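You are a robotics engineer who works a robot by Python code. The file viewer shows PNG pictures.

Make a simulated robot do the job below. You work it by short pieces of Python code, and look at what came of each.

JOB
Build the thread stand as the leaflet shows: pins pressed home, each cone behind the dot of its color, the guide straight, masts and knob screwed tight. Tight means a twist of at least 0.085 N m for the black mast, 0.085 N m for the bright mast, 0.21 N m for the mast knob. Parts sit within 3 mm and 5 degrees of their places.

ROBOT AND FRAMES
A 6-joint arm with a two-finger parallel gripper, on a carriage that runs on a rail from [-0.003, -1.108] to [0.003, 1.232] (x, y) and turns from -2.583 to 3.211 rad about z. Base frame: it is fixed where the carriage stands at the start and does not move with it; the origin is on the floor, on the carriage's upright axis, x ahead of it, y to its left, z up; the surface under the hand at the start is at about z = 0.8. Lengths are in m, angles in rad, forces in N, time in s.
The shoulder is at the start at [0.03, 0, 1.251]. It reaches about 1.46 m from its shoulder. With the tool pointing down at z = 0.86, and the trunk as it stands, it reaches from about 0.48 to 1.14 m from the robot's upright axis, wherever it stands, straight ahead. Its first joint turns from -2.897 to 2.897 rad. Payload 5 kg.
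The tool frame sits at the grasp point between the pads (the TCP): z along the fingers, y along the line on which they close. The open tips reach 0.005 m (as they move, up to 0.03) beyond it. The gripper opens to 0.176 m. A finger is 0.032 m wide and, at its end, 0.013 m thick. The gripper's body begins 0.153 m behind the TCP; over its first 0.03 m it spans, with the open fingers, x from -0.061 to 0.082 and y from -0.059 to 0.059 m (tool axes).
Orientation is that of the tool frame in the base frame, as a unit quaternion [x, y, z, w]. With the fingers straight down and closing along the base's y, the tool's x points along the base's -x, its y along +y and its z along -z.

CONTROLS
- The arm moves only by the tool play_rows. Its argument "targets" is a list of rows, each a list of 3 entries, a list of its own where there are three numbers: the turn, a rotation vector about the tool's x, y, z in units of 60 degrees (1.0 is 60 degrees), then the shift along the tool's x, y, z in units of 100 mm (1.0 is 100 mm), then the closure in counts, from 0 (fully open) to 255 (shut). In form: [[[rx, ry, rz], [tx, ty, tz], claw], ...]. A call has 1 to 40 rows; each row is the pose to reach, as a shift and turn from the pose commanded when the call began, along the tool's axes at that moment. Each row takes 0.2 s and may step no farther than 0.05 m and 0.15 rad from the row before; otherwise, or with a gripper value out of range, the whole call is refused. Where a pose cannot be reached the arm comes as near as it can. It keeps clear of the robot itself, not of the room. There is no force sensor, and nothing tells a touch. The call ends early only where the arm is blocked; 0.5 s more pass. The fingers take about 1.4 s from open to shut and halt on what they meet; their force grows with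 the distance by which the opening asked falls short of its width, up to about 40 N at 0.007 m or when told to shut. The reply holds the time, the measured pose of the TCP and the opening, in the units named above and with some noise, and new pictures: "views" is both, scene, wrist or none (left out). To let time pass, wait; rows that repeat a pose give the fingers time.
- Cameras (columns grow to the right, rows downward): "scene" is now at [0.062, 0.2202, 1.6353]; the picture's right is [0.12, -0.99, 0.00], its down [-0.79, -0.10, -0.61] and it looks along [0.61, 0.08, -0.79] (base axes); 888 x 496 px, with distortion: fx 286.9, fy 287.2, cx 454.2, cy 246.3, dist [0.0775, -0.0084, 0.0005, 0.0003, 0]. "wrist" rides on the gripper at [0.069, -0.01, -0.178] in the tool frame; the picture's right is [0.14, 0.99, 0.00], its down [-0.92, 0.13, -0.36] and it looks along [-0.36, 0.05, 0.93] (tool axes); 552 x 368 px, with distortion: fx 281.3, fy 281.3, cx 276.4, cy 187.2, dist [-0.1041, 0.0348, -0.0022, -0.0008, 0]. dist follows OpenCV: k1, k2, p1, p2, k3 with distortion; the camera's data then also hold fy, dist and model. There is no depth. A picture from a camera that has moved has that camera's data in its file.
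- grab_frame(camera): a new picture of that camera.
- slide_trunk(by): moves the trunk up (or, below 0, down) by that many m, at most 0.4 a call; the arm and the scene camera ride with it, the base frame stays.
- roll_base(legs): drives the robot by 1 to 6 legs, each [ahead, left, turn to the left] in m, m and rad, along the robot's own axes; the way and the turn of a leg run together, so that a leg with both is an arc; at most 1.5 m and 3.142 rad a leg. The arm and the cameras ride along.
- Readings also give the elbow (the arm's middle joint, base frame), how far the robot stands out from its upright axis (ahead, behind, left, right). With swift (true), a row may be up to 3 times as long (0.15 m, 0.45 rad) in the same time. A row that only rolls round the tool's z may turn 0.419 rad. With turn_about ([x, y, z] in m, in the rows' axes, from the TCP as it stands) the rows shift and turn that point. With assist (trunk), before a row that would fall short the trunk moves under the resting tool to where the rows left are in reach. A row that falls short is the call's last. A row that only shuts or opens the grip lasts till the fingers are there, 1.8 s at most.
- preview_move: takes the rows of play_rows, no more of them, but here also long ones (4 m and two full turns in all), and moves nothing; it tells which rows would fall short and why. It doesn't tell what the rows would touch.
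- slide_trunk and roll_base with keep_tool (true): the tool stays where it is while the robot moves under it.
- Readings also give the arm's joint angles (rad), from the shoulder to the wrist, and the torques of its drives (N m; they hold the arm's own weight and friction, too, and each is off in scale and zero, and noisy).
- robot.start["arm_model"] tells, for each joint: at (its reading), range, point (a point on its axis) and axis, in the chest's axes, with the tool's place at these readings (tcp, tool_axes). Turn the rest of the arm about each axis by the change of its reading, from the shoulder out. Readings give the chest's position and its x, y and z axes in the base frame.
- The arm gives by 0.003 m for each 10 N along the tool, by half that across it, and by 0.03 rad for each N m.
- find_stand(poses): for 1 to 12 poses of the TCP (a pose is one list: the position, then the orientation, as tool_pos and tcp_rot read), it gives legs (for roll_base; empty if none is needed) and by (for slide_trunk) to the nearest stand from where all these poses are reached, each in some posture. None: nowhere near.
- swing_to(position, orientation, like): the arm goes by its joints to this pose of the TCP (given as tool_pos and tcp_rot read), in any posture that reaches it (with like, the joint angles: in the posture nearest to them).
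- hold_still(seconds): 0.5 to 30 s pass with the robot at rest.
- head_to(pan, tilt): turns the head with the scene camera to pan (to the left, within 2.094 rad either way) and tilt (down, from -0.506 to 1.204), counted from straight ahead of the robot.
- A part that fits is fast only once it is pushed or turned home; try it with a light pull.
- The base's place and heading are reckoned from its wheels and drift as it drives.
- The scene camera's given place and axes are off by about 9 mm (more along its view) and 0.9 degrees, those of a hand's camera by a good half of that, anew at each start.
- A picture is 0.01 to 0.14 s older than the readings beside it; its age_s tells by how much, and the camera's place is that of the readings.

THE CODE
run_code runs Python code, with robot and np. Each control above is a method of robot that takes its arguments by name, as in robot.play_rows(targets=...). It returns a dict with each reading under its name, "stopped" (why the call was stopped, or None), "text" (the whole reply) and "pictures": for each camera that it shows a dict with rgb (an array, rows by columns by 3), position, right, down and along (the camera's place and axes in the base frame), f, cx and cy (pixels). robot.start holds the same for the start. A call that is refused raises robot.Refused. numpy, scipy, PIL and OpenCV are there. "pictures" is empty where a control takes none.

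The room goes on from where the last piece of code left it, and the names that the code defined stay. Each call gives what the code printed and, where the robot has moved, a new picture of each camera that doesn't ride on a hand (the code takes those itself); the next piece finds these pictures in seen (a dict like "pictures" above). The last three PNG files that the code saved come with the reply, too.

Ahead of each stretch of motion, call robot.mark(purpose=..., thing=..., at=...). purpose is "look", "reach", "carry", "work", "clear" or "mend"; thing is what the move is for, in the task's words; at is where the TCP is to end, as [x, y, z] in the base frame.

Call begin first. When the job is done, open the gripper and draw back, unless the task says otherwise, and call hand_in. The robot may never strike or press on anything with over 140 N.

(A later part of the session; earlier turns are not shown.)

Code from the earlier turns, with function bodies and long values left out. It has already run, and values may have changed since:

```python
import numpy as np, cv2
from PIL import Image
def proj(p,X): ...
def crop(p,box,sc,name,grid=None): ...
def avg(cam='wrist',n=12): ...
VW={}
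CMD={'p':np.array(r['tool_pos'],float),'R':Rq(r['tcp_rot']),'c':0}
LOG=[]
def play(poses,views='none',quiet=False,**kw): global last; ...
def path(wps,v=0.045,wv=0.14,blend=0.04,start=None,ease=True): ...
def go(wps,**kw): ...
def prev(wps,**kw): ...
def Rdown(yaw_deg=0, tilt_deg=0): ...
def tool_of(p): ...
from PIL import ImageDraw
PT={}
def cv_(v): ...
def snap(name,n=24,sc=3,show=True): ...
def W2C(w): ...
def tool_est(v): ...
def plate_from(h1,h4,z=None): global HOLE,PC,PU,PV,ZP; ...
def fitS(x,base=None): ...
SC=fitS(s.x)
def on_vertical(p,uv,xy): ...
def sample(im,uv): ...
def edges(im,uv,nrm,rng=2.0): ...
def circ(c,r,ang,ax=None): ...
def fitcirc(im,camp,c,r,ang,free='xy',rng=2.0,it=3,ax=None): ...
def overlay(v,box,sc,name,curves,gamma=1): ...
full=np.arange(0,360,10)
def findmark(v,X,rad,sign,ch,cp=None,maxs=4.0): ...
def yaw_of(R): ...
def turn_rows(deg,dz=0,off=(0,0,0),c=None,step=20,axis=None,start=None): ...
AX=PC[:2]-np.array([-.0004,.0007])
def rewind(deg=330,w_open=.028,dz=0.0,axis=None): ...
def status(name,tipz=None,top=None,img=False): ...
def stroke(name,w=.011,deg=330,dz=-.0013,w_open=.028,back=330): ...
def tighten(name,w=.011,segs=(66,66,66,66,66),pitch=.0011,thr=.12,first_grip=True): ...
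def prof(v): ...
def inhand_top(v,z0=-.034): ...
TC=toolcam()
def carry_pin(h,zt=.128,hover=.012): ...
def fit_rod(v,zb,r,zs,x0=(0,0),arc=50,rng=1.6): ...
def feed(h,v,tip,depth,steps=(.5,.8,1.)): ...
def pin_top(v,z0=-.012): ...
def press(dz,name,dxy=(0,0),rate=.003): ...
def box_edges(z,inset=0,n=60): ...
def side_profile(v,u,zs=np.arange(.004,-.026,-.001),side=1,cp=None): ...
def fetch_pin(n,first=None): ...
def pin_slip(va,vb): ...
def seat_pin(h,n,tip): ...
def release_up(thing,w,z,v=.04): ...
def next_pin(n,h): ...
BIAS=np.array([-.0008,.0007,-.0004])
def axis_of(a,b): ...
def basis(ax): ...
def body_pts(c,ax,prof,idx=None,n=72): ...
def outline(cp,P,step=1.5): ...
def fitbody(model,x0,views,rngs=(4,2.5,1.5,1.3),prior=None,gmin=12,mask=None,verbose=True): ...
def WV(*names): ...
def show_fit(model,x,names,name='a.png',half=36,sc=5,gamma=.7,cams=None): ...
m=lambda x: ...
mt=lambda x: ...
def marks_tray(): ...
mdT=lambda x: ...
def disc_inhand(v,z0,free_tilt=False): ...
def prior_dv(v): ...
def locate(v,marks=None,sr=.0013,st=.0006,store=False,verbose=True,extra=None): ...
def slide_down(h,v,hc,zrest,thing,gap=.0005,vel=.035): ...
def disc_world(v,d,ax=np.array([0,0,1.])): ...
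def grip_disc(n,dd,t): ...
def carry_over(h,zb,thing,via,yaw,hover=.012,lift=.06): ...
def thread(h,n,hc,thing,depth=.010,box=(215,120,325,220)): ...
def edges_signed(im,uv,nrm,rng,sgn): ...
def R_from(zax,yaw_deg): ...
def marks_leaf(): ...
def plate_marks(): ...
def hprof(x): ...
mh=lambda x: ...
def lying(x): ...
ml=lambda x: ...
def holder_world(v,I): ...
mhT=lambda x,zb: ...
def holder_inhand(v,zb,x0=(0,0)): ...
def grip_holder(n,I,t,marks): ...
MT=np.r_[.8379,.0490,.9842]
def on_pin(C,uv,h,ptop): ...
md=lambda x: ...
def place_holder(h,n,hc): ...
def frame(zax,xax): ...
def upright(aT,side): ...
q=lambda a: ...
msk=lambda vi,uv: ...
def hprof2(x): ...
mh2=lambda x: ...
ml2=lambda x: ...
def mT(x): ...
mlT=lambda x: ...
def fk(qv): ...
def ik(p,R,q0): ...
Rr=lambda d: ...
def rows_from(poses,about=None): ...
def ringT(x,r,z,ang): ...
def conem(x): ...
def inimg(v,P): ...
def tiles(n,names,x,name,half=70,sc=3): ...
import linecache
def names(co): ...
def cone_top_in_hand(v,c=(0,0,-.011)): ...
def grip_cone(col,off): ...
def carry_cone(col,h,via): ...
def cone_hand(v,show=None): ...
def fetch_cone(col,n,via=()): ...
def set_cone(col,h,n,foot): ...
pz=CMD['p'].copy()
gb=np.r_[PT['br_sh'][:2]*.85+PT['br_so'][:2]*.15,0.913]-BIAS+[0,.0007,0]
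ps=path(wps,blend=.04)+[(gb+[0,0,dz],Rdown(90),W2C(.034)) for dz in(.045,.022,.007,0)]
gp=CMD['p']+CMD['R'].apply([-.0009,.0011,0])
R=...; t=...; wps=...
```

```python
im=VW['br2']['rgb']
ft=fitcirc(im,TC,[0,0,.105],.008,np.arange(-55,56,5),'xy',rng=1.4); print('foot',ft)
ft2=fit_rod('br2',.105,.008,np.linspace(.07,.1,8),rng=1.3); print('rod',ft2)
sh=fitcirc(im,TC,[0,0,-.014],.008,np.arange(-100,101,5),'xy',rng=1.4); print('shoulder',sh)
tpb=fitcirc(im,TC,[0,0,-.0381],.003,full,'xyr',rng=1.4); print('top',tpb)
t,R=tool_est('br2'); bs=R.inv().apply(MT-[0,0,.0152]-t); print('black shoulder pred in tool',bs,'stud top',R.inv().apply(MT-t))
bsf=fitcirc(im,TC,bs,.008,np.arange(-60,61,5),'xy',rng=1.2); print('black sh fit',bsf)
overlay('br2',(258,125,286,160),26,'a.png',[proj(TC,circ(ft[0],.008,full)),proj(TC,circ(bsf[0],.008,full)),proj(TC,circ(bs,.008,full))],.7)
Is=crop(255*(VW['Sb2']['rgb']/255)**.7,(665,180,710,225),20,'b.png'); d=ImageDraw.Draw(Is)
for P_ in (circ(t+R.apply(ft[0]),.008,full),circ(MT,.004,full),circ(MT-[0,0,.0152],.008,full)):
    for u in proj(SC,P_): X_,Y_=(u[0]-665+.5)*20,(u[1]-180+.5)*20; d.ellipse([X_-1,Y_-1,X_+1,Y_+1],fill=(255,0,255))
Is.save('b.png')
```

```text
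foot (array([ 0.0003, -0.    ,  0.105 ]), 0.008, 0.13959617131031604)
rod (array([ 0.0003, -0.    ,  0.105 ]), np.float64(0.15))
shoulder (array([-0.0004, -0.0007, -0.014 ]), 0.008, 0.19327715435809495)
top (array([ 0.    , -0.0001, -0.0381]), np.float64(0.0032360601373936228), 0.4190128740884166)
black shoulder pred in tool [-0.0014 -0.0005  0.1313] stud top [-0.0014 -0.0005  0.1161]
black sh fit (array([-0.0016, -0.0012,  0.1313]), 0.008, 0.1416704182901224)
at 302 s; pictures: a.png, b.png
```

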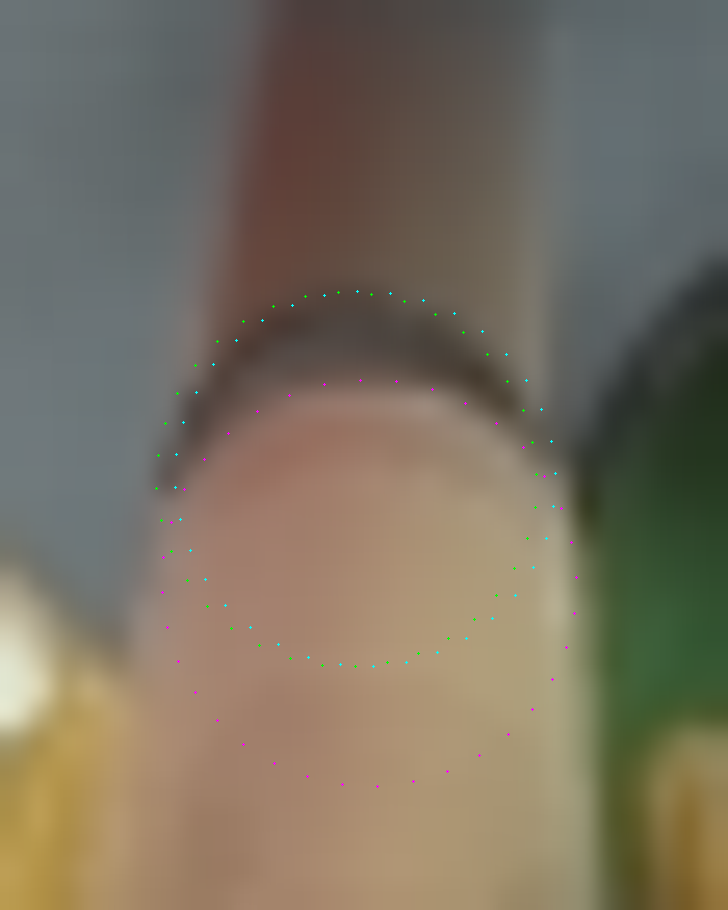

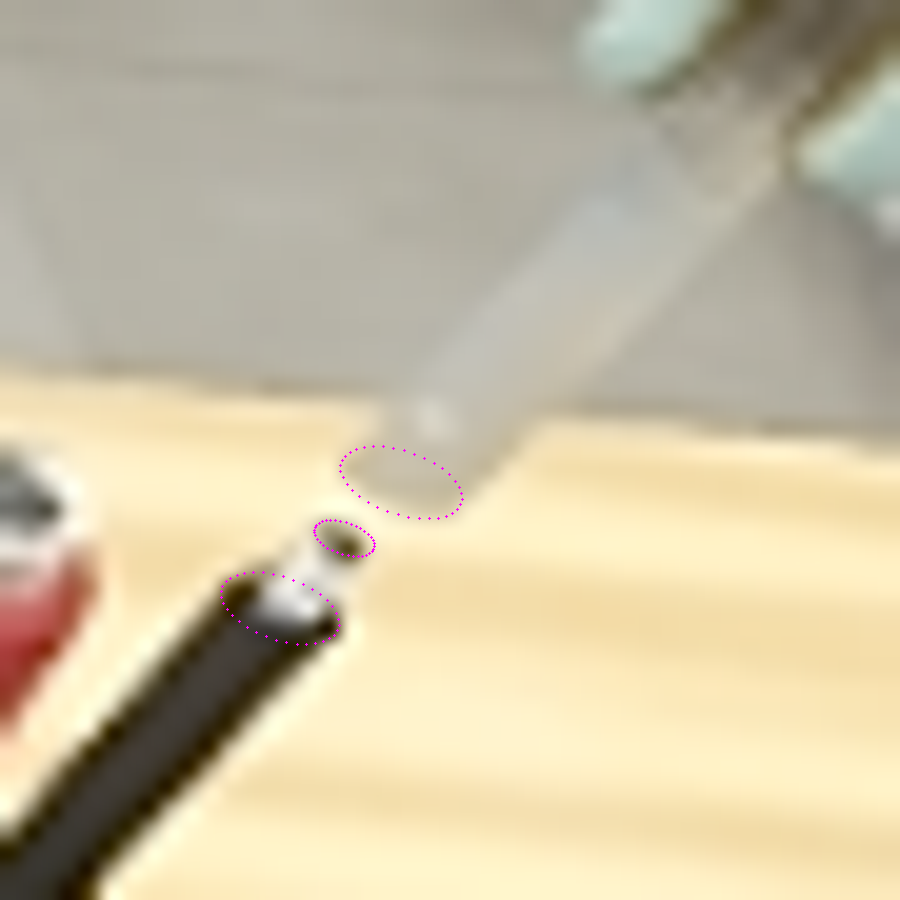

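```python
BF=np.array([.0001,-.0002,.105])
e=R.apply([-.0014-BF[0],-.0006-BF[1],0]); pz=CMD['p'].copy(); tg=pz+np.r_[e[:2],-.009]
robot.mark(purpose='carry',thing='bright mast',at=list(map(float,tg)))
play([(pz+np.r_[e[:2],-.004],CMD['R'],255),(tg,CMD['R'],255)])
def br_check(n):
    snap(n,n=20,show=False); t,R=locate(n); bs=R.inv().apply(MT-[0,0,.0152]-t); print('stud-foot in tool mm',(R.inv().apply(MT-t)-BF)*1e3)
    im=VW[n]['rgb']; print('foot',fitcirc(im,TC,BF,.008,np.arange(-55,56,5),'xy',rng=1.),'top',fitcirc(im,TC,[0,0,-.0381],.0032,full,'xyr',rng=1.4))
    overlay(n,(258,125,286,160),22,'a.png',[proj(TC,circ(BF,.008,full)),proj(TC,circ(bs,.008,full))],.7)
    VW['S'+n]=avg('scene',12); Is=crop(255*(VW['S'+n]['rgb']/255)**.7,(668,190,700,222),24,'b.png'); d=ImageDraw.Draw(Is)
    for P_ in (circ(t+R.apply(BF),.008,full),circ(MT-[0,0,.0152],.008,full)):
        for u in proj(SC,P_): X_,Y_=(u[0]-668+.5)*24,(u[1]-190+.5)*24; d.ellipse([X_-1,Y_-1,X_+1,Y_+1],fill=(255,0,255))
    Is.save('b.png'); return t,R
t,R=br_check('br3')
```

```text
t 303.2 pos [0.8375 0.0491 1.0922] err mm [-0.2 -0.3  0.7] mrad [ 1.4  3.7 -0.9] w 0.0165 q [0.459, 0.798, 0.0, 1.421, 0.002, 0.927, -2.866] tq [0.83, -70.65, 1.25, -15.17, 0.31, 0.45, -0.35]
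br3 cam-derived err mm [-0.8  0.   0.3] mrad [ 2.6  2.5 -1.2]
br3 ['db', 'dr', 'dg', 'dy', 'Lr', 'Lk'] res 0.12 tool [0.8375 0.0495 1.0912] vs cmd mm [-0.28  0.06 -0.29] mrad [ 3.   2.7 -1.2] vs prior [ 0.3 -0.1  0.3  0.1  0.   0.1]
stud-foot in tool mm [0.9731 0.3052 2.0045]
foot (array([0.0003, 0.    , 0.105 ]), 0.008, 0.09273407021473387) top (array([ 0.0009, -0.0002, -0.0381]), np.float64(0.0038937939517381366), 0.09737599818491705)
at 303 s; pictures: scene, a.png, b.png
```

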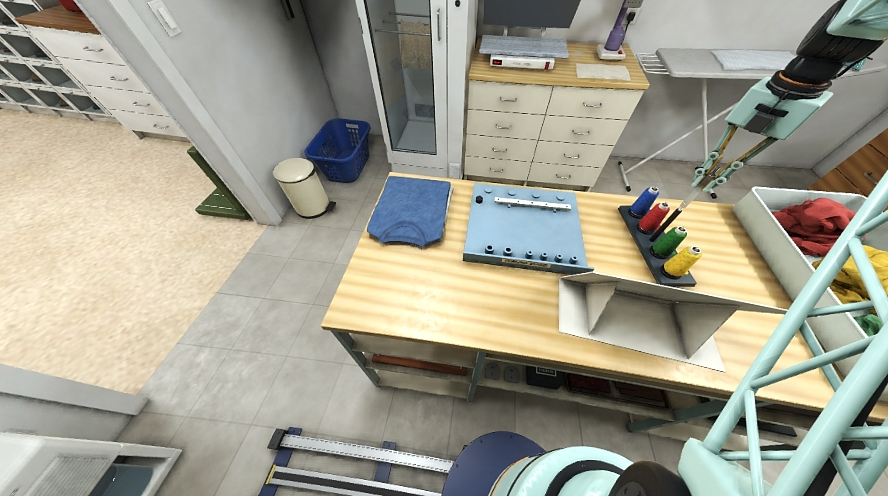

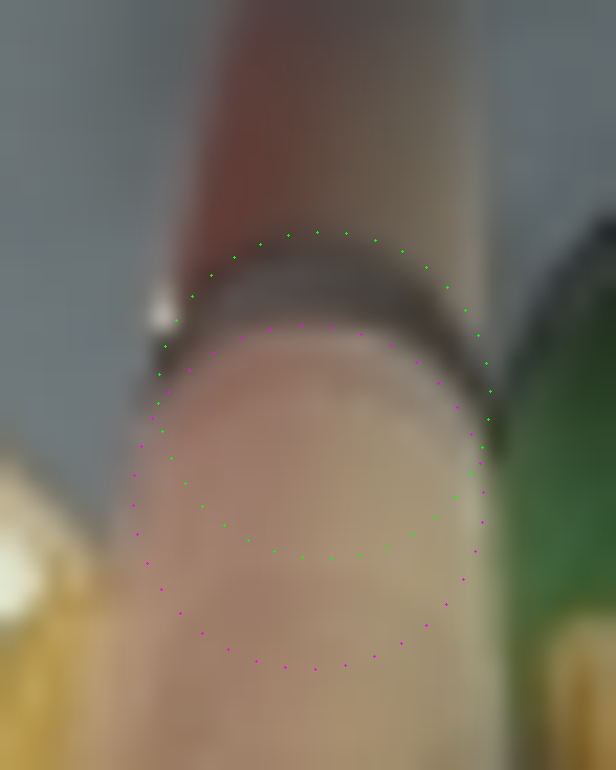

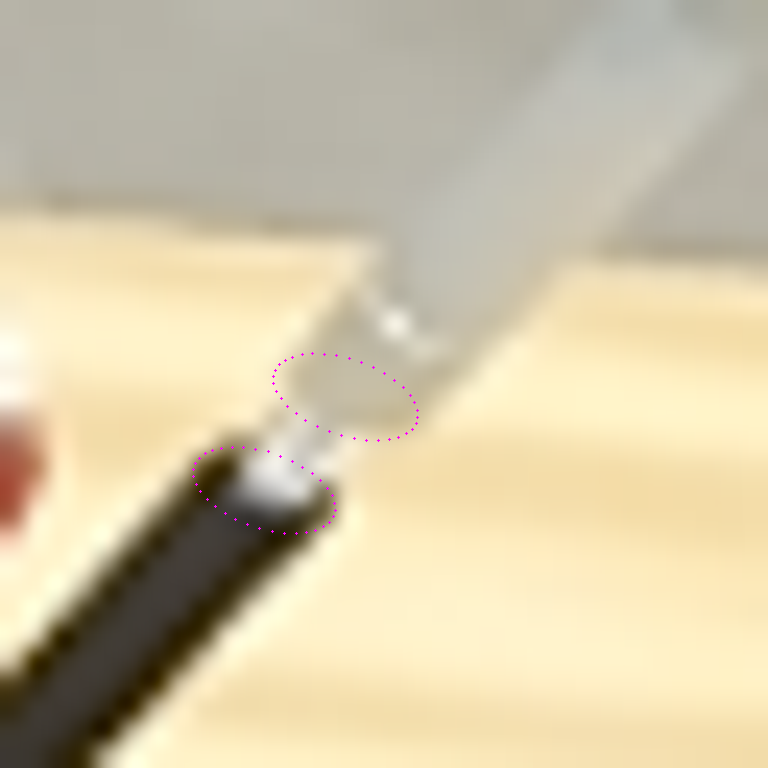

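```python
e=R.apply([.0005,.0001,0]); pz=CMD['p'].copy(); tg=pz+np.r_[e[:2],-.009]
robot.mark(purpose='carry',thing='bright mast',at=list(map(float,tg)))
play([(pz+np.r_[e[:2],-.002],CMD['R'],255),(pz+np.r_[e[:2],-.0055],CMD['R'],255),(tg,CMD['R'],255)])
t,R=br_check('br4')
```

```text
t 304.1 pos [0.8366 0.0487 1.0814] err mm [-1.4 -0.3 -1.1] mrad [ 0.7  1.9 -0.9] w 0.0165 q [0.459, 0.805, 0.0, 1.428, 0.002, 0.911, -2.866] tq [1.18, -71.76, 1.47, -15.41, 0.34, 0.54, -0.3]
br4 cam-derived err mm [-0.5  0.8 -0.6] mrad [ 2.3  1.  -1. ]
br4 ['db', 'dr', 'dg', 'dy', 'Lr', 'Lk'] res 0.2 tool [0.8373 0.0495 1.0813] vs cmd mm [-0.77  0.5  -1.25] mrad [ 2.6  1.2 -1.5] vs prior [ 0.4  0.1 -0.1  0.1  0.1  0.5]
stud-foot in tool mm [ 0.9555  0.2697 -7.9484]
foot (array([ 0.0003, -0.0001,  0.105 ]), 0.008, 0.059254559477102765) top (array([ 0.0008, -0.0002, -0.0381]), np.float64(0.0038511183229854497), 0.11630265348041713)
at 304 s; pictures: scene, a.png, b.png
```

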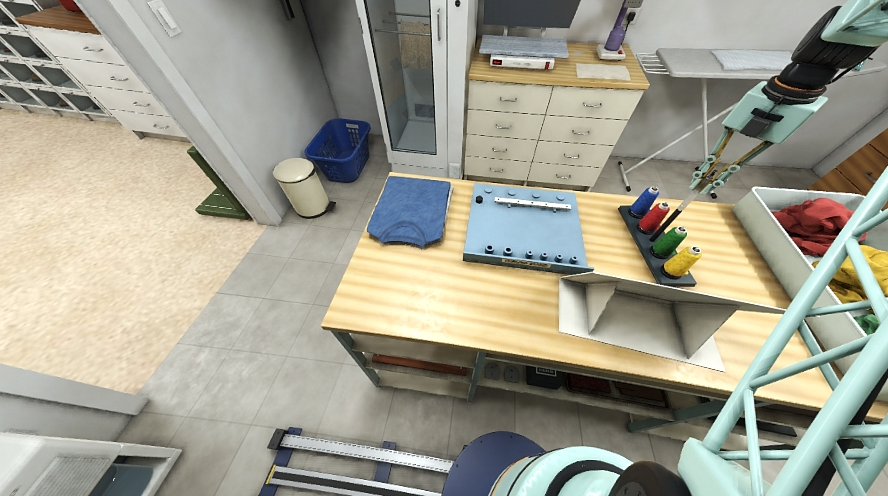

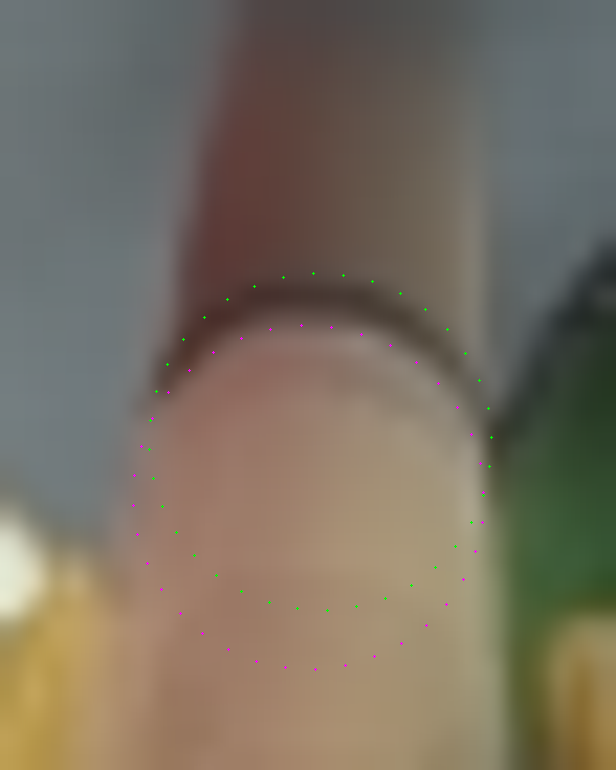

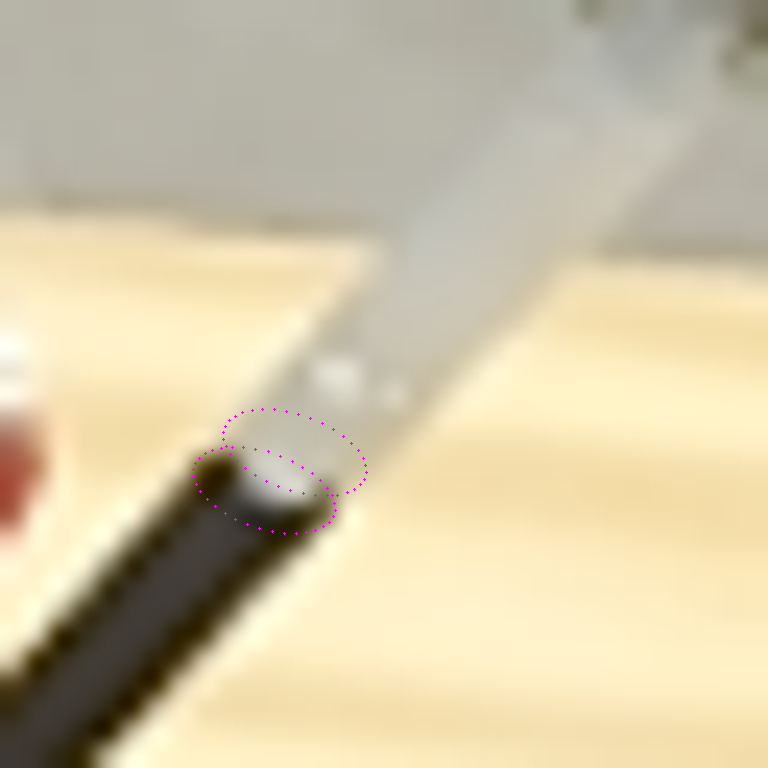

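```python
pz=CMD['p'].copy(); tg=pz+[.0004,-.0003,-.004]
robot.mark(purpose='work',thing='bright mast',at=list(map(float,tg)))
play([(pz+[.0004,-.0003,-.002],CMD['R'],255),(tg,CMD['R'],255)])
t,R=br_check('br5')
```

```text
t 304.6 pos [0.8383 0.0483 1.0816] err mm [-0.1 -0.4  3.1] mrad [ 1.4  3.7 -0.9] w 0.0165 q [0.461, 0.808, 0.0, 1.424, 0.002, 0.913, -2.866] tq [2.65, -65.6, 1.26, -16.19, 0.06, -0.31, -0.24]
br5 cam-derived err mm [-0.2  0.1  1.6] mrad [ 4.3  2.4 -2.5]
br5 ['db', 'dr', 'dg', 'dy', 'Lr', 'Lk'] res 0.12 tool [0.8376 0.0493 1.08  ] vs cmd mm [-0.8   0.63  1.54] mrad [ 4.4  3.5 -1.8] vs prior [ 0.9  0.8  0.4 -0.8  0.6  0.1]
stud-foot in tool mm [ 0.8492  0.3686 -9.1617]
foot (array([ 0.0008, -0.0001,  0.105 ]), 0.008, 0.143160400896167) top (array([ 0.0005, -0.0002, -0.0381]), np.float64(0.003902898706605973), 0.10914821202031451)
at 305 s; pictures: scene, a.png, b.png
```

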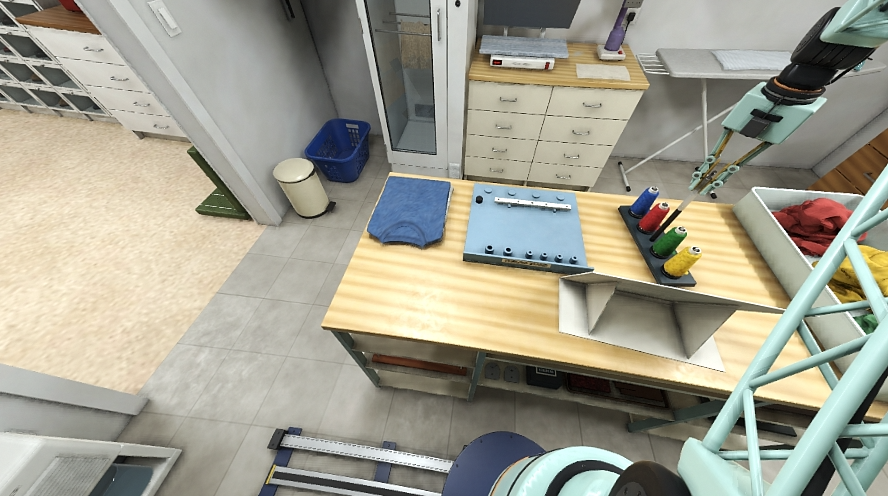

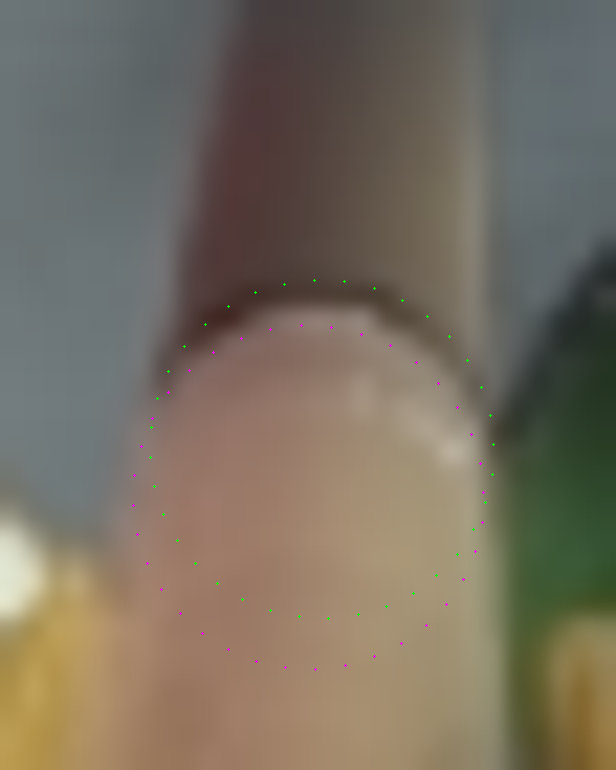

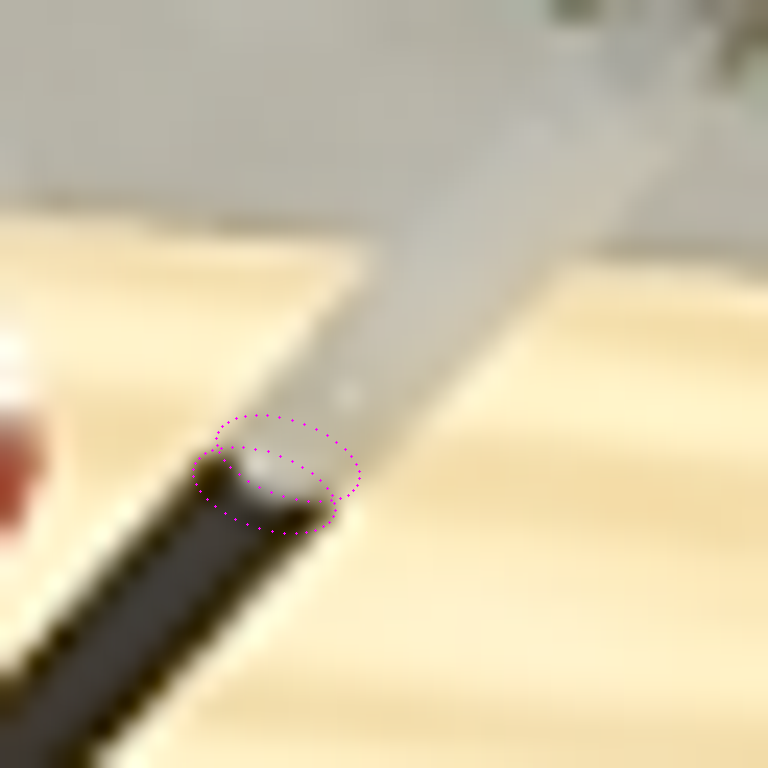

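```python
AX2=np.array([.8385,.0485])
ps=turn_rows(330,dz=-.0012,axis=AX2)
robot.mark(purpose='work',thing='bright mast',at=list(map(float,ps[-1][0])))
play(ps); t,R=br_check('br6')
```

```text
t 308.9 pos [0.8379 0.0476 1.0795] err mm [-0.6 -0.9  2.2] mrad [ 2.  -0.2  1.2] w 0.0165 q [0.459, 0.808, 0.0, 1.426, 0.0, 0.909, 2.892] tq [1.05, -66.76, 1.59, -14.96, -0.09, -0.1, -0.37]
br6 cam-derived err mm [-0.7  0.6  3.4] mrad [1.9 3.2 0.6]
br6 ['db', 'dr', 'dg', 'Lr'] res 0.16 tool [0.8372 0.0487 1.0792] vs cmd mm [-1.31  0.22  1.89] mrad [3.  2.3 2.1] vs prior [ 0.4  1.1  1.6 -0.8  0.2 -0. ]
stud-foot in tool mm [  0.8101   0.0148 -10.0128]
foot (array([ 0.0006, -0.0001,  0.105 ]), 0.008, 0.19075983558392728) top (array([ 0.0007, -0.    , -0.0381]), np.float64(0.004012310477623757), 0.1292704944665822)
at 309 s; pictures: scene, a.png, b.png
```

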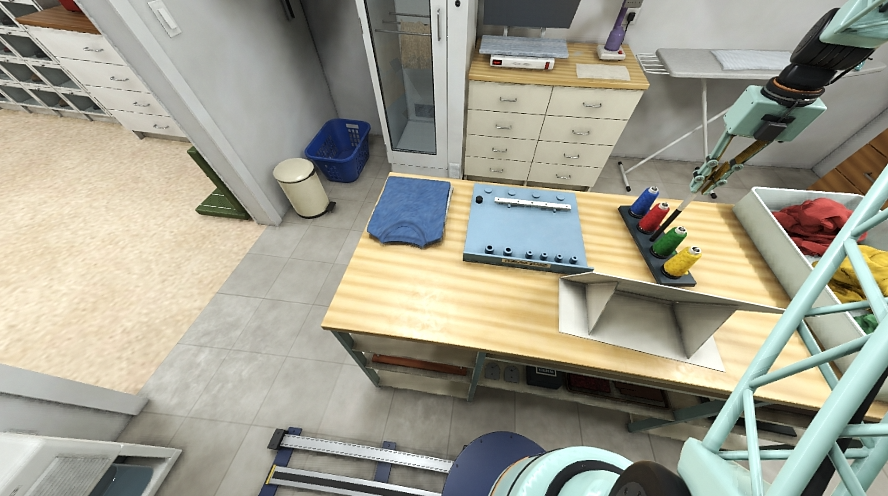

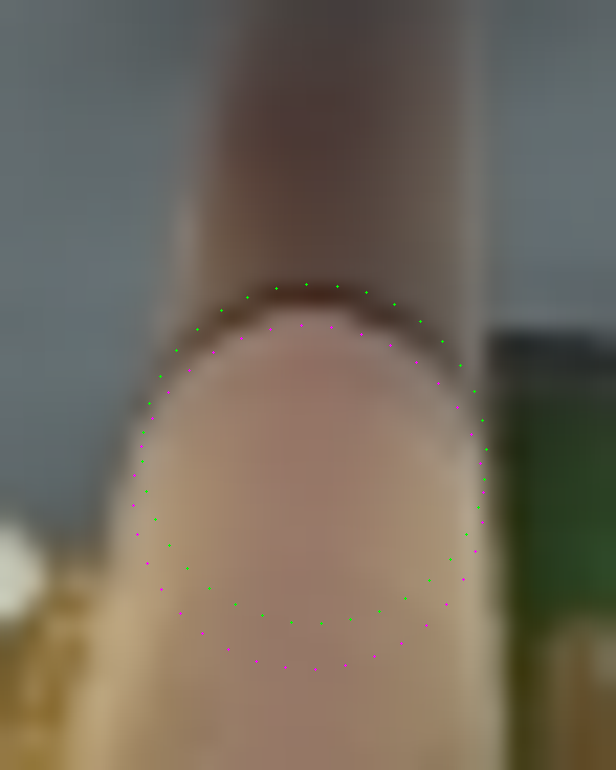

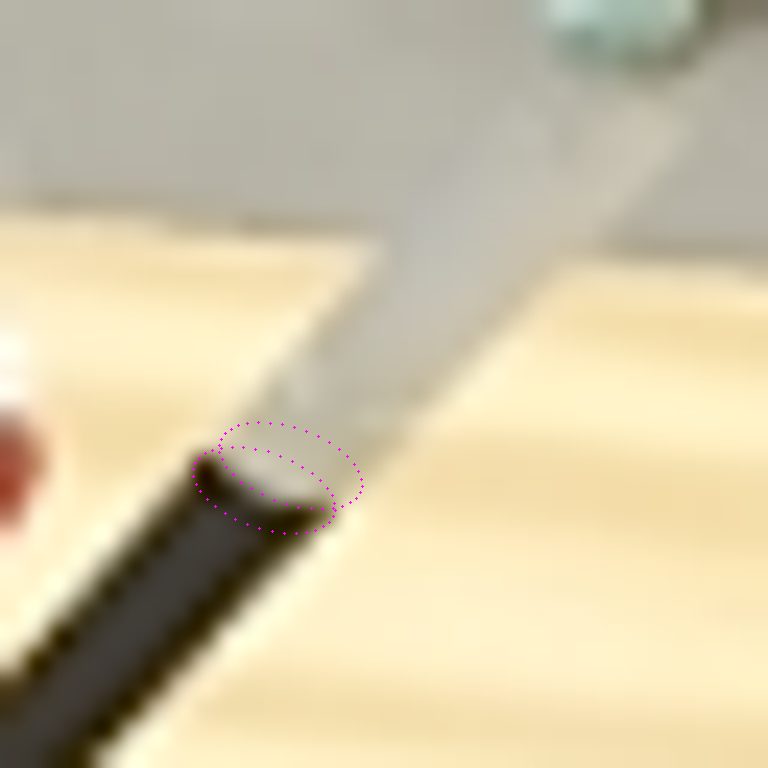

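```python
def br_top(v,z0):
    t,R=tool_est(v); c=R.inv().apply(np.r_[MT[:2],z0]-t)
    a=fitcirc(VW[v]['rgb'],cv_(v),np.r_[MT[:2],z0-.0241],.008,full,'xy',rng=1.5)
    return a
def br_stroke(n,deg=330,dz=-.0012,w=.011,back=330):
    robot.mark(purpose='work',thing='bright mast',at=list(map(float,CMD['p']+[0,0,dz])))
    play(rewind(back),quiet=True); snap(n+'a',n=20,show=False); t0,_=locate(n+'a'); VW['S'+n]=avg('scene',12)
    ps=[(CMD['p'],CMD['R'],W2C(w))]; ps+=turn_rows(deg,dz=dz,start=ps[0])
    play(ps); snap(n+'b',n=16,show=False); t1,_=locate(n+'b'); print('advance mm',round((t0[2]-t1[2])*1e3,2))
br_stroke('br7')
def br_show(vs,zs):
    T_=[]
    for v,z_ in zip(vs,zs):
        overlay(v,(250,125,292,222),9,'/tmp/t.png',[proj(cv_(v),circ(np.r_[MT[:2],z_],.003,full)),proj(cv_(v),circ(np.r_[MT[:2],z_-.0241],.008,full))],.7); T_.append(np.array(Image.open('/tmp/t.png')))
    Image.fromarray(np.hstack(T_)).save('a.png')
br_show(['br5','br7a','br7b'],[1.118,1.117,1.116])
```

```text
br7a cam-derived err mm [-0.9  1.2 -0.8] mrad [3.4 2.7 4.5]
br7a ['db', 'dr', 'dg', 'dy', 'Lr', 'Lk'] res 0.11 tool [0.838  0.0486 1.0764] vs cmd mm [-0.48  0.13 -0.9 ] mrad [4.7 1.6 6. ] vs prior [ 0.1  0.4 -0.4 -0.3 -0.1  0. ]
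t 318.9 pos [0.8376 0.0477 1.0771] err mm [-0.9 -0.8  1. ] mrad [ 4.4  3.6 -3. ] w 0.0165 q [0.459, 0.813, 0.0, 1.424, 0.0, 0.908, 2.899] tq [1.31, -70.63, 1.57, -14.7, 0.27, 0.26, -0.34]
br7b cam-derived err mm [-0.4  0.6 -0.2] mrad [ 2.9  4.1 -4.7]
br7b ['db', 'dr', 'dg', 'Lr'] res 0.08 tool [0.838  0.0485 1.0757] vs cmd mm [-0.52  0.01 -0.41] mrad [ 4.4  3.7 -4.5] vs prior [ 0.1  0.2 -0.3 -0.  -0.   0.1]
advance mm 0.71
at 319 s; pictures: scene, t.png, a.png
```

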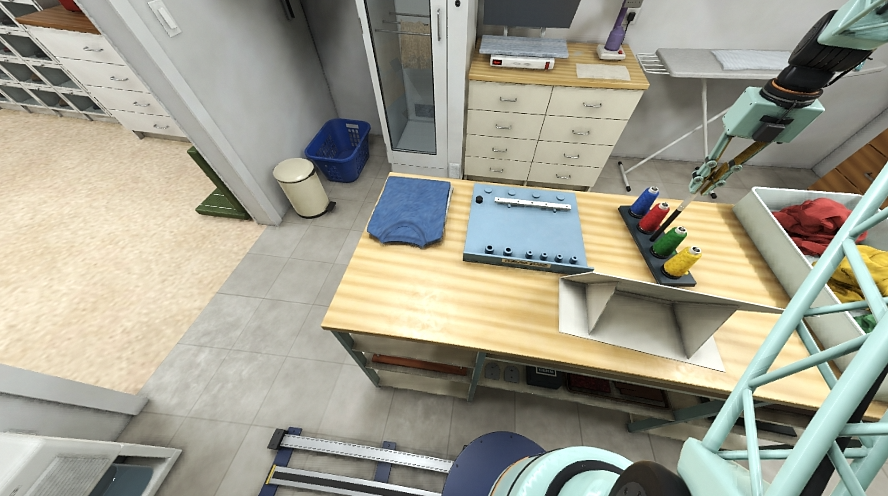

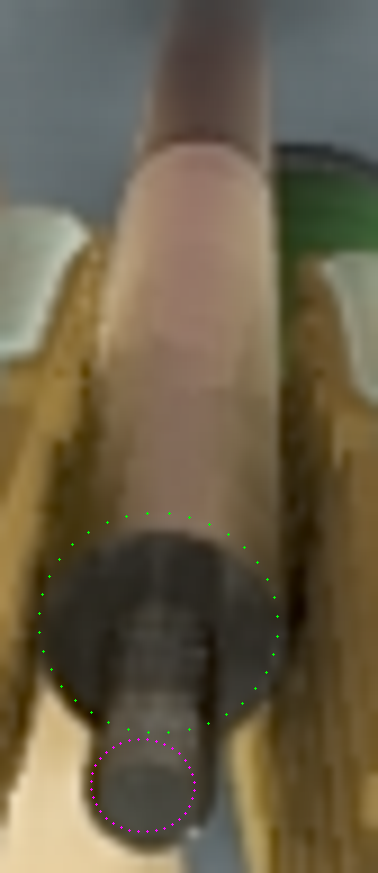

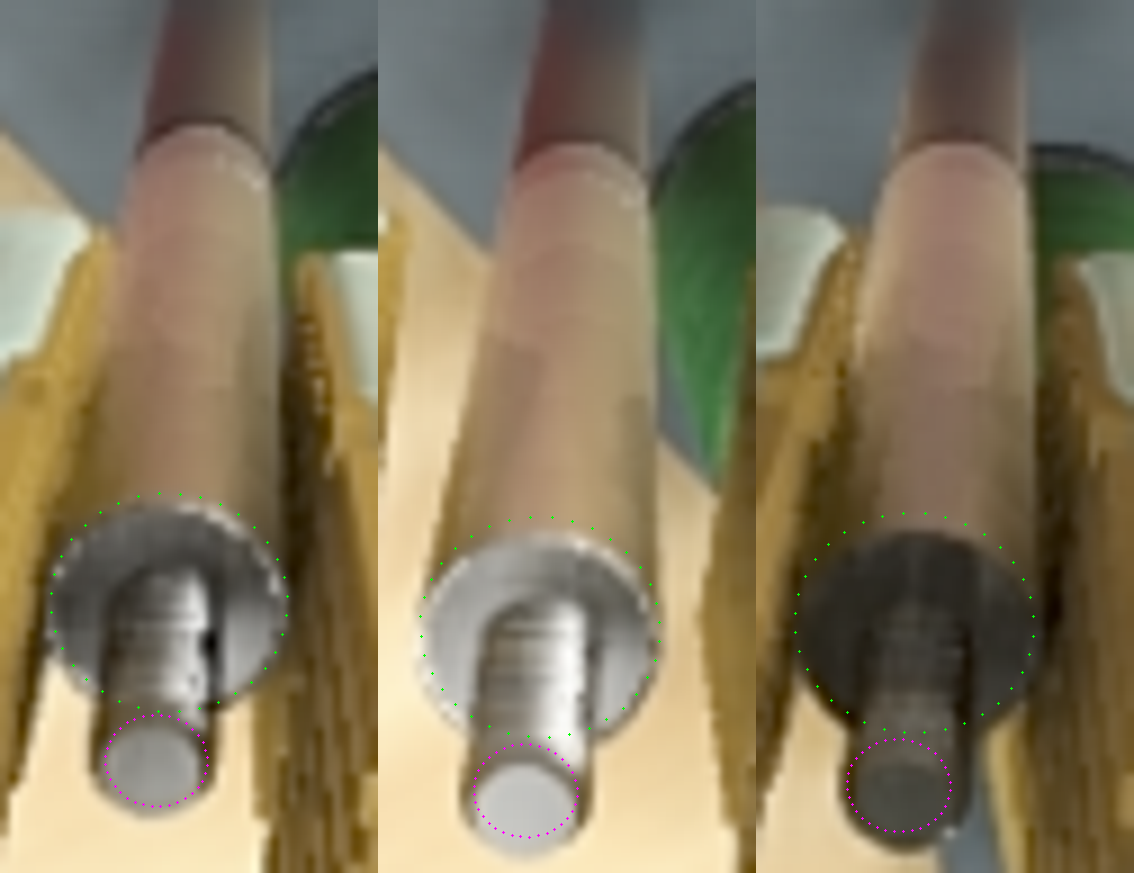

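```python
def top_z(v,z0,r=.003,ax=None):
    ax=MT[:2] if ax is None else ax
    t,R=tool_est(v); c=R.inv().apply(np.r_[ax,z0]-t)
    a=fitcirc(VW[v]['rgb'],TC,c,r,full,'yzr',rng=1.6); w_=t+R.apply(a[0]); return np.round(w_,5),round(a[1]*1e3,2),round(a[2],2)
print('br7a',top_z('br7a',1.119))
br_stroke('br8'); print(top_z('br8a',1.118))
br_stroke('br9'); print(top_z('br9a',1.117))
br_show(['br7a','br8a','br9a'],[1.119,1.118,1.117])
```

```text
br7a (array([0.8379, 0.0491, 1.12  ]), np.float64(3.05), 0.23)
br8a cam-derived err mm [-0.2 -0.2 -0.9] mrad [ 3.6 -1.4  3.3]
br8a ['db', 'dr', 'dg', 'dy', 'Lr', 'Lk'] res 0.11 tool [0.8377 0.0479 1.0755] vs cmd mm [-0.77 -0.63 -0.58] mrad [ 4.1 -1.2  2.6] vs prior [-0.3  0.6 -0.1 -0.3 -0.3  0.7]
t 328.6 pos [0.8385 0.0484 1.0754] err mm [ 0.  -0.1  0.5] mrad [ 1.8 -2.2 -1. ] w 0.0165 q [0.461, 0.812, 0.0, 1.429, 0.003, 0.899, 2.894] tq [1.44, -70.65, 1.6, -14.75, 0.09, 0.53, -0.39]
br8b cam-derived err mm [-0.6 -0.6  0.2] mrad [ 2.5 -0.2 -2.9]
br8b ['db', 'dr', 'dg', 'Lr'] res 0.27 tool [0.8381 0.0486 1.0746] vs cmd mm [-0.38  0.11 -0.34] mrad [ 3.5 -1.  -1. ] vs prior [ 0.7  0.5  1.3 -0.2  0.3  0.2]
advance mm 0.96
(array([0.8377, 0.0488, 1.1187]), np.float64(3.08), 0.24)
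br9a cam-derived err mm [-0.3  0.6  0.1] mrad [-2.6  5.   9.1]
br9a ['db', 'dr', 'dg', 'dy', 'Lr', 'Lk'] res 0.12 tool [0.8383 0.0491 1.0742] vs cmd mm [-0.22  0.62 -0.66] mrad [-1.6  5.   8.6] vs prior [ 0.2  0.3 -0.1 -0.2  0.   0.1]
t 338.6 pos [0.8388 0.0482 1.0732] err mm [ 0.3 -0.3 -0.5] mrad [-0.2 -2.  -3. ] w 0.0163 q [0.459, 0.813, 0.0, 1.429, 0.0, 0.901, 2.897] tq [0.52, -69.59, 1.17, -15.5, 0.21, 0.44, -0.23]
br9b cam-derived err mm [-0.3  1.7  1.3] mrad [ 0.9  2.4 -3. ]
br9b ['db', 'dr', 'dg', 'Lr'] res 0.3 tool [0.8382 0.049  1.0735] vs cmd mm [-0.33  0.52 -0.2 ] mrad [ 1.   0.7 -2.8] vs prior [-0.   0.9  0.7 -0.5 -0.4  0.3]
advance mm 0.74
(array([0.8381, 0.0492, 1.1176]), np.float64(2.99), 0.16)
at 339 s; pictures: scene, t.png, a.png
```

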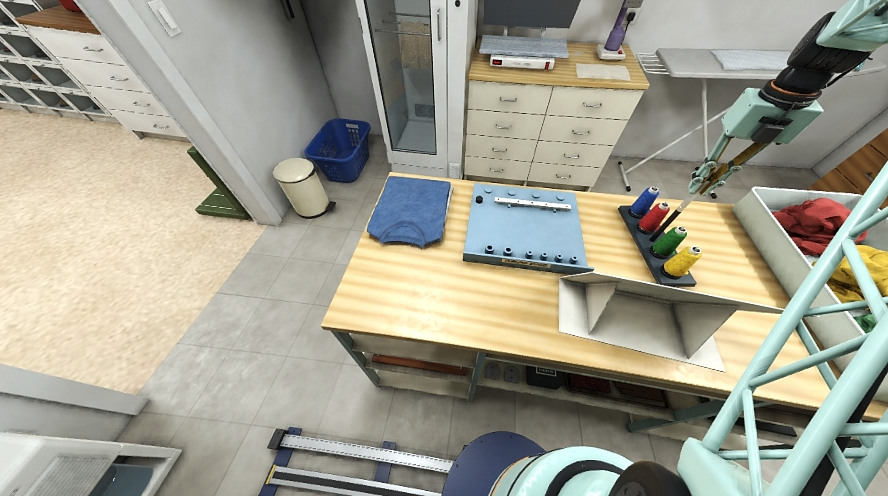

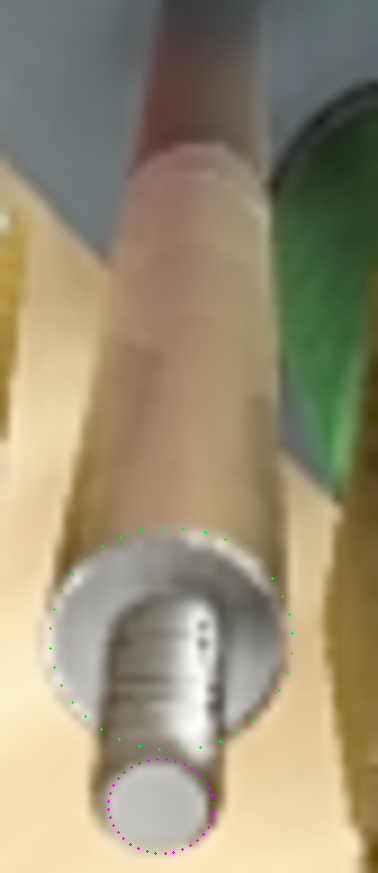

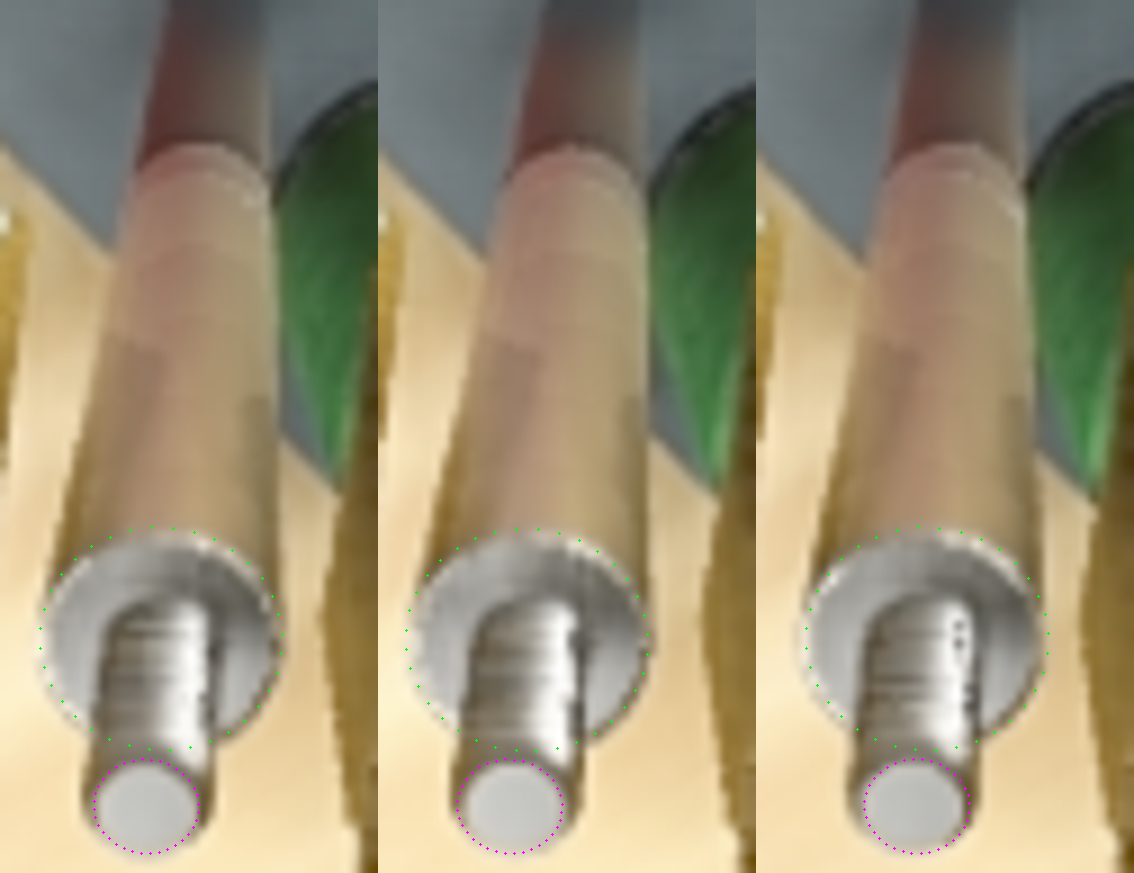

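```python
br_stroke('br10'); print(top_z('br10a',1.1165))
robot.mark(purpose='work',thing='bright mast',at=list(map(float,CMD['p'])))
play(rewind(330),quiet=True); snap('br11a',n=20,show=False); locate('br11a'); VW['Sbr11']=avg('scene',12); print(top_z('br11a',1.1153))
Image.fromarray(np.hstack([np.array(crop(255*(VW[v]['rgb']/255)**.7,(672,198,694,218),12,'/tmp/t.png')) for v in['Sbr7','Sbr8','Sbr9','Sbr10','Sbr11']])).save('a.png')
Image.fromarray(np.hstack([np.array(crop(255*(VW[v]['rgb']/255)**.7,(260,130,284,155),11,'/tmp/t.png')) for v in['br7a','br8a','br9a','br10a','br11a']])).save('b.png')
```

```text
br10a cam-derived err mm [-0.9  0.7 -0.4] mrad [3.4 1.3 1.6]
br10a ['db', 'dr', 'dg', 'dy', 'Lr', 'Lk'] res 0.24 tool [0.8385 0.0486 1.0736] vs cmd mm [-0.02  0.12 -0.1 ] mrad [2.6 0.6 0.9] vs prior [ 0.2  0.3  0.1  0.1 -0.1  1.1]
t 348.4 pos [0.837  0.0485 1.0724] err mm [-1.5  0.  -0.1] mrad [0.  0.  5.1] w 0.0165 q [0.461, 0.813, 0.0, 1.433, 0.0, 0.897, 2.89] tq [3.51, -69.68, 1.56, -16.55, -0.26, -0.09, -0.15]
br10b cam-derived err mm [-0.9 -0.2 -0.3] mrad [0.2 1.9 3.3]
br10b ['db', 'dr', 'dg', 'Lr'] res 0.2 tool [0.8372 0.0489 1.072 ] vs cmd mm [-1.27  0.37 -0.53] mrad [1.6 1.2 3.9] vs prior [ 0.8  0.6  0.1 -0.2  0.3  0.6]
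advance mm 1.62
(array([0.838 , 0.0491, 1.1163]), np.float64(2.99), 0.16)
br11a cam-derived err mm [-1.3 -0.7 -0.3] mrad [0.2 1.8 4.6]
br11a ['db', 'dr', 'dg', 'dy', 'Lr', 'Lk'] res 0.18 tool [0.8382 0.0483 1.0722] vs cmd mm [-0.31 -0.16 -0.27] mrad [ 1.  -0.4  2.7] vs prior [ 0.6 -0.1 -0.7  0.1  0.3  0.2]
(array([0.8379, 0.049 , 1.1161]), np.float64(3.09), 0.33)
at 353 s; pictures: scene, a.png, t.png, b.png
```

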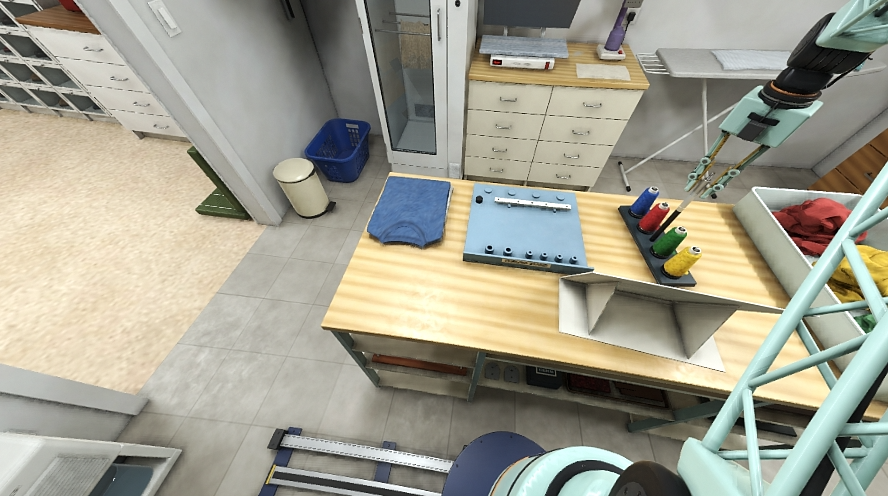

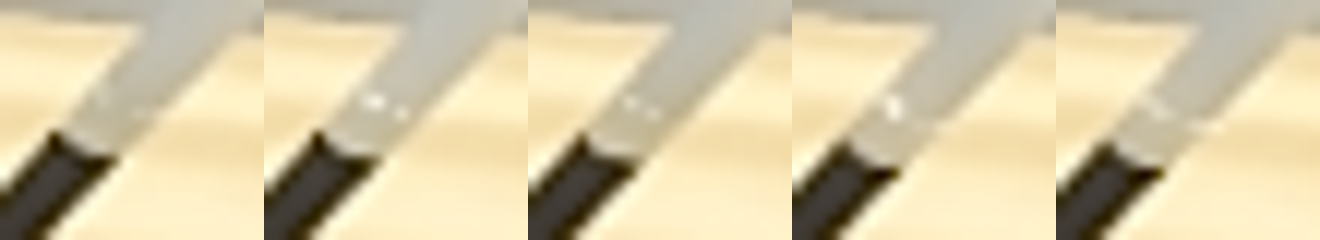

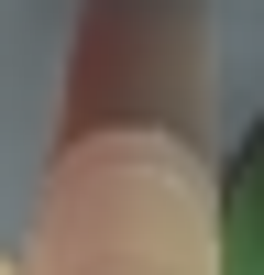

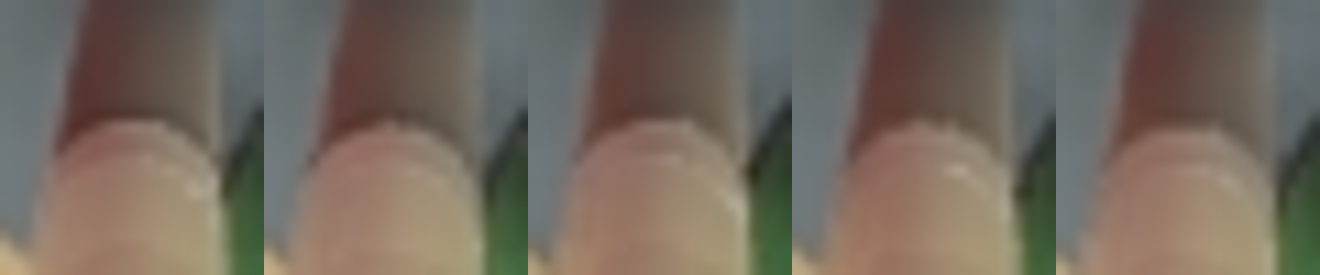

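```python
pz=CMD['p'].copy()
robot.mark(purpose='work',thing='bright mast',at=list(map(float,pz-[0,0,.0045])))
play([(pz,CMD['R'],255),(pz-[0,0,.0025],CMD['R'],255),(pz-[0,0,.0045],CMD['R'],255)])
def tz_tool(v,z0=-.044):
    a=fitcirc(VW[v]['rgb'],TC,[0,0,z0+.0241],.008,np.arange(-70,71,5),'yz',rng=2); return a[0]*1e3,round(a[2],2)
snap('br11b',n=16,show=False); t0,_=locate('br11b'); print(tz_tool('br11b'))
play(turn_rows(150)); snap('br11c',n=16,show=False); t1,_=locate('br11c'); print(tz_tool('br11c',-.046)); print('tool sank',(t0[2]-t1[2])*1e3)
Image.fromarray(np.hstack([np.array(crop(255*(VW[v]['rgb']/255)**.7,(250,170,290,230),10,'/tmp/t.png')) for v in['br11a','br11b','br11c']])).save('a.png')
```

```text
t 354.6 pos [0.8388 0.0482 1.0734] err mm [ 0.3 -0.3  5.4] mrad [-0.  -0.   7.3] w 0.0165 q [0.459, 0.815, 0.0, 1.429, 0.0, 0.895, -2.869] tq [1.58, -62.41, 0.37, -12.74, 0.21, 0.24, -0.27]
br11b cam-derived err mm [-1.3 -0.6  3.9] mrad [0.  2.2 5. ]
br11b ['db', 'dr', 'dg', 'dy', 'Lr', 'Lk'] res 0.24 tool [0.8382 0.0485 1.0719] vs cmd mm [-0.31 -0.03  3.87] mrad [1.1 0.6 4.4] vs prior [ 0.4 -0.2 -1.4  0.1  0.3  0.1]
(array([  0.    ,   0.0051, -22.3228]), 0.47)
t 357.0 pos [0.8381 0.0489 1.0693] err mm [-0.4  0.4  1.3] mrad [-0.2 -2.  -0.8] w 0.0165 q [0.459, 0.817, 0.0, 1.435, 0.0, 0.89, -0.246] tq [2.35, -68.2, 0.7, -14.31, 0.13, 0.66, -0.38]
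br11c cam-derived err mm [-0.3  0.2  1. ] mrad [-1.3 -3.2 -2.2]
br11c ['dy'] res 0.03 tool [0.8379 0.0489 1.0683] vs cmd mm [-0.57  0.41  0.3 ] mrad [-0.1 -2.5 -2. ] vs prior [-0.   0.4 -0.1 -0.4 -0.   0.1]
(array([  0.    ,  -0.1037, -23.508 ]), 0.15)
tool sank 3.5709050554220134
at 357 s; pictures: scene, t.png, a.png
```

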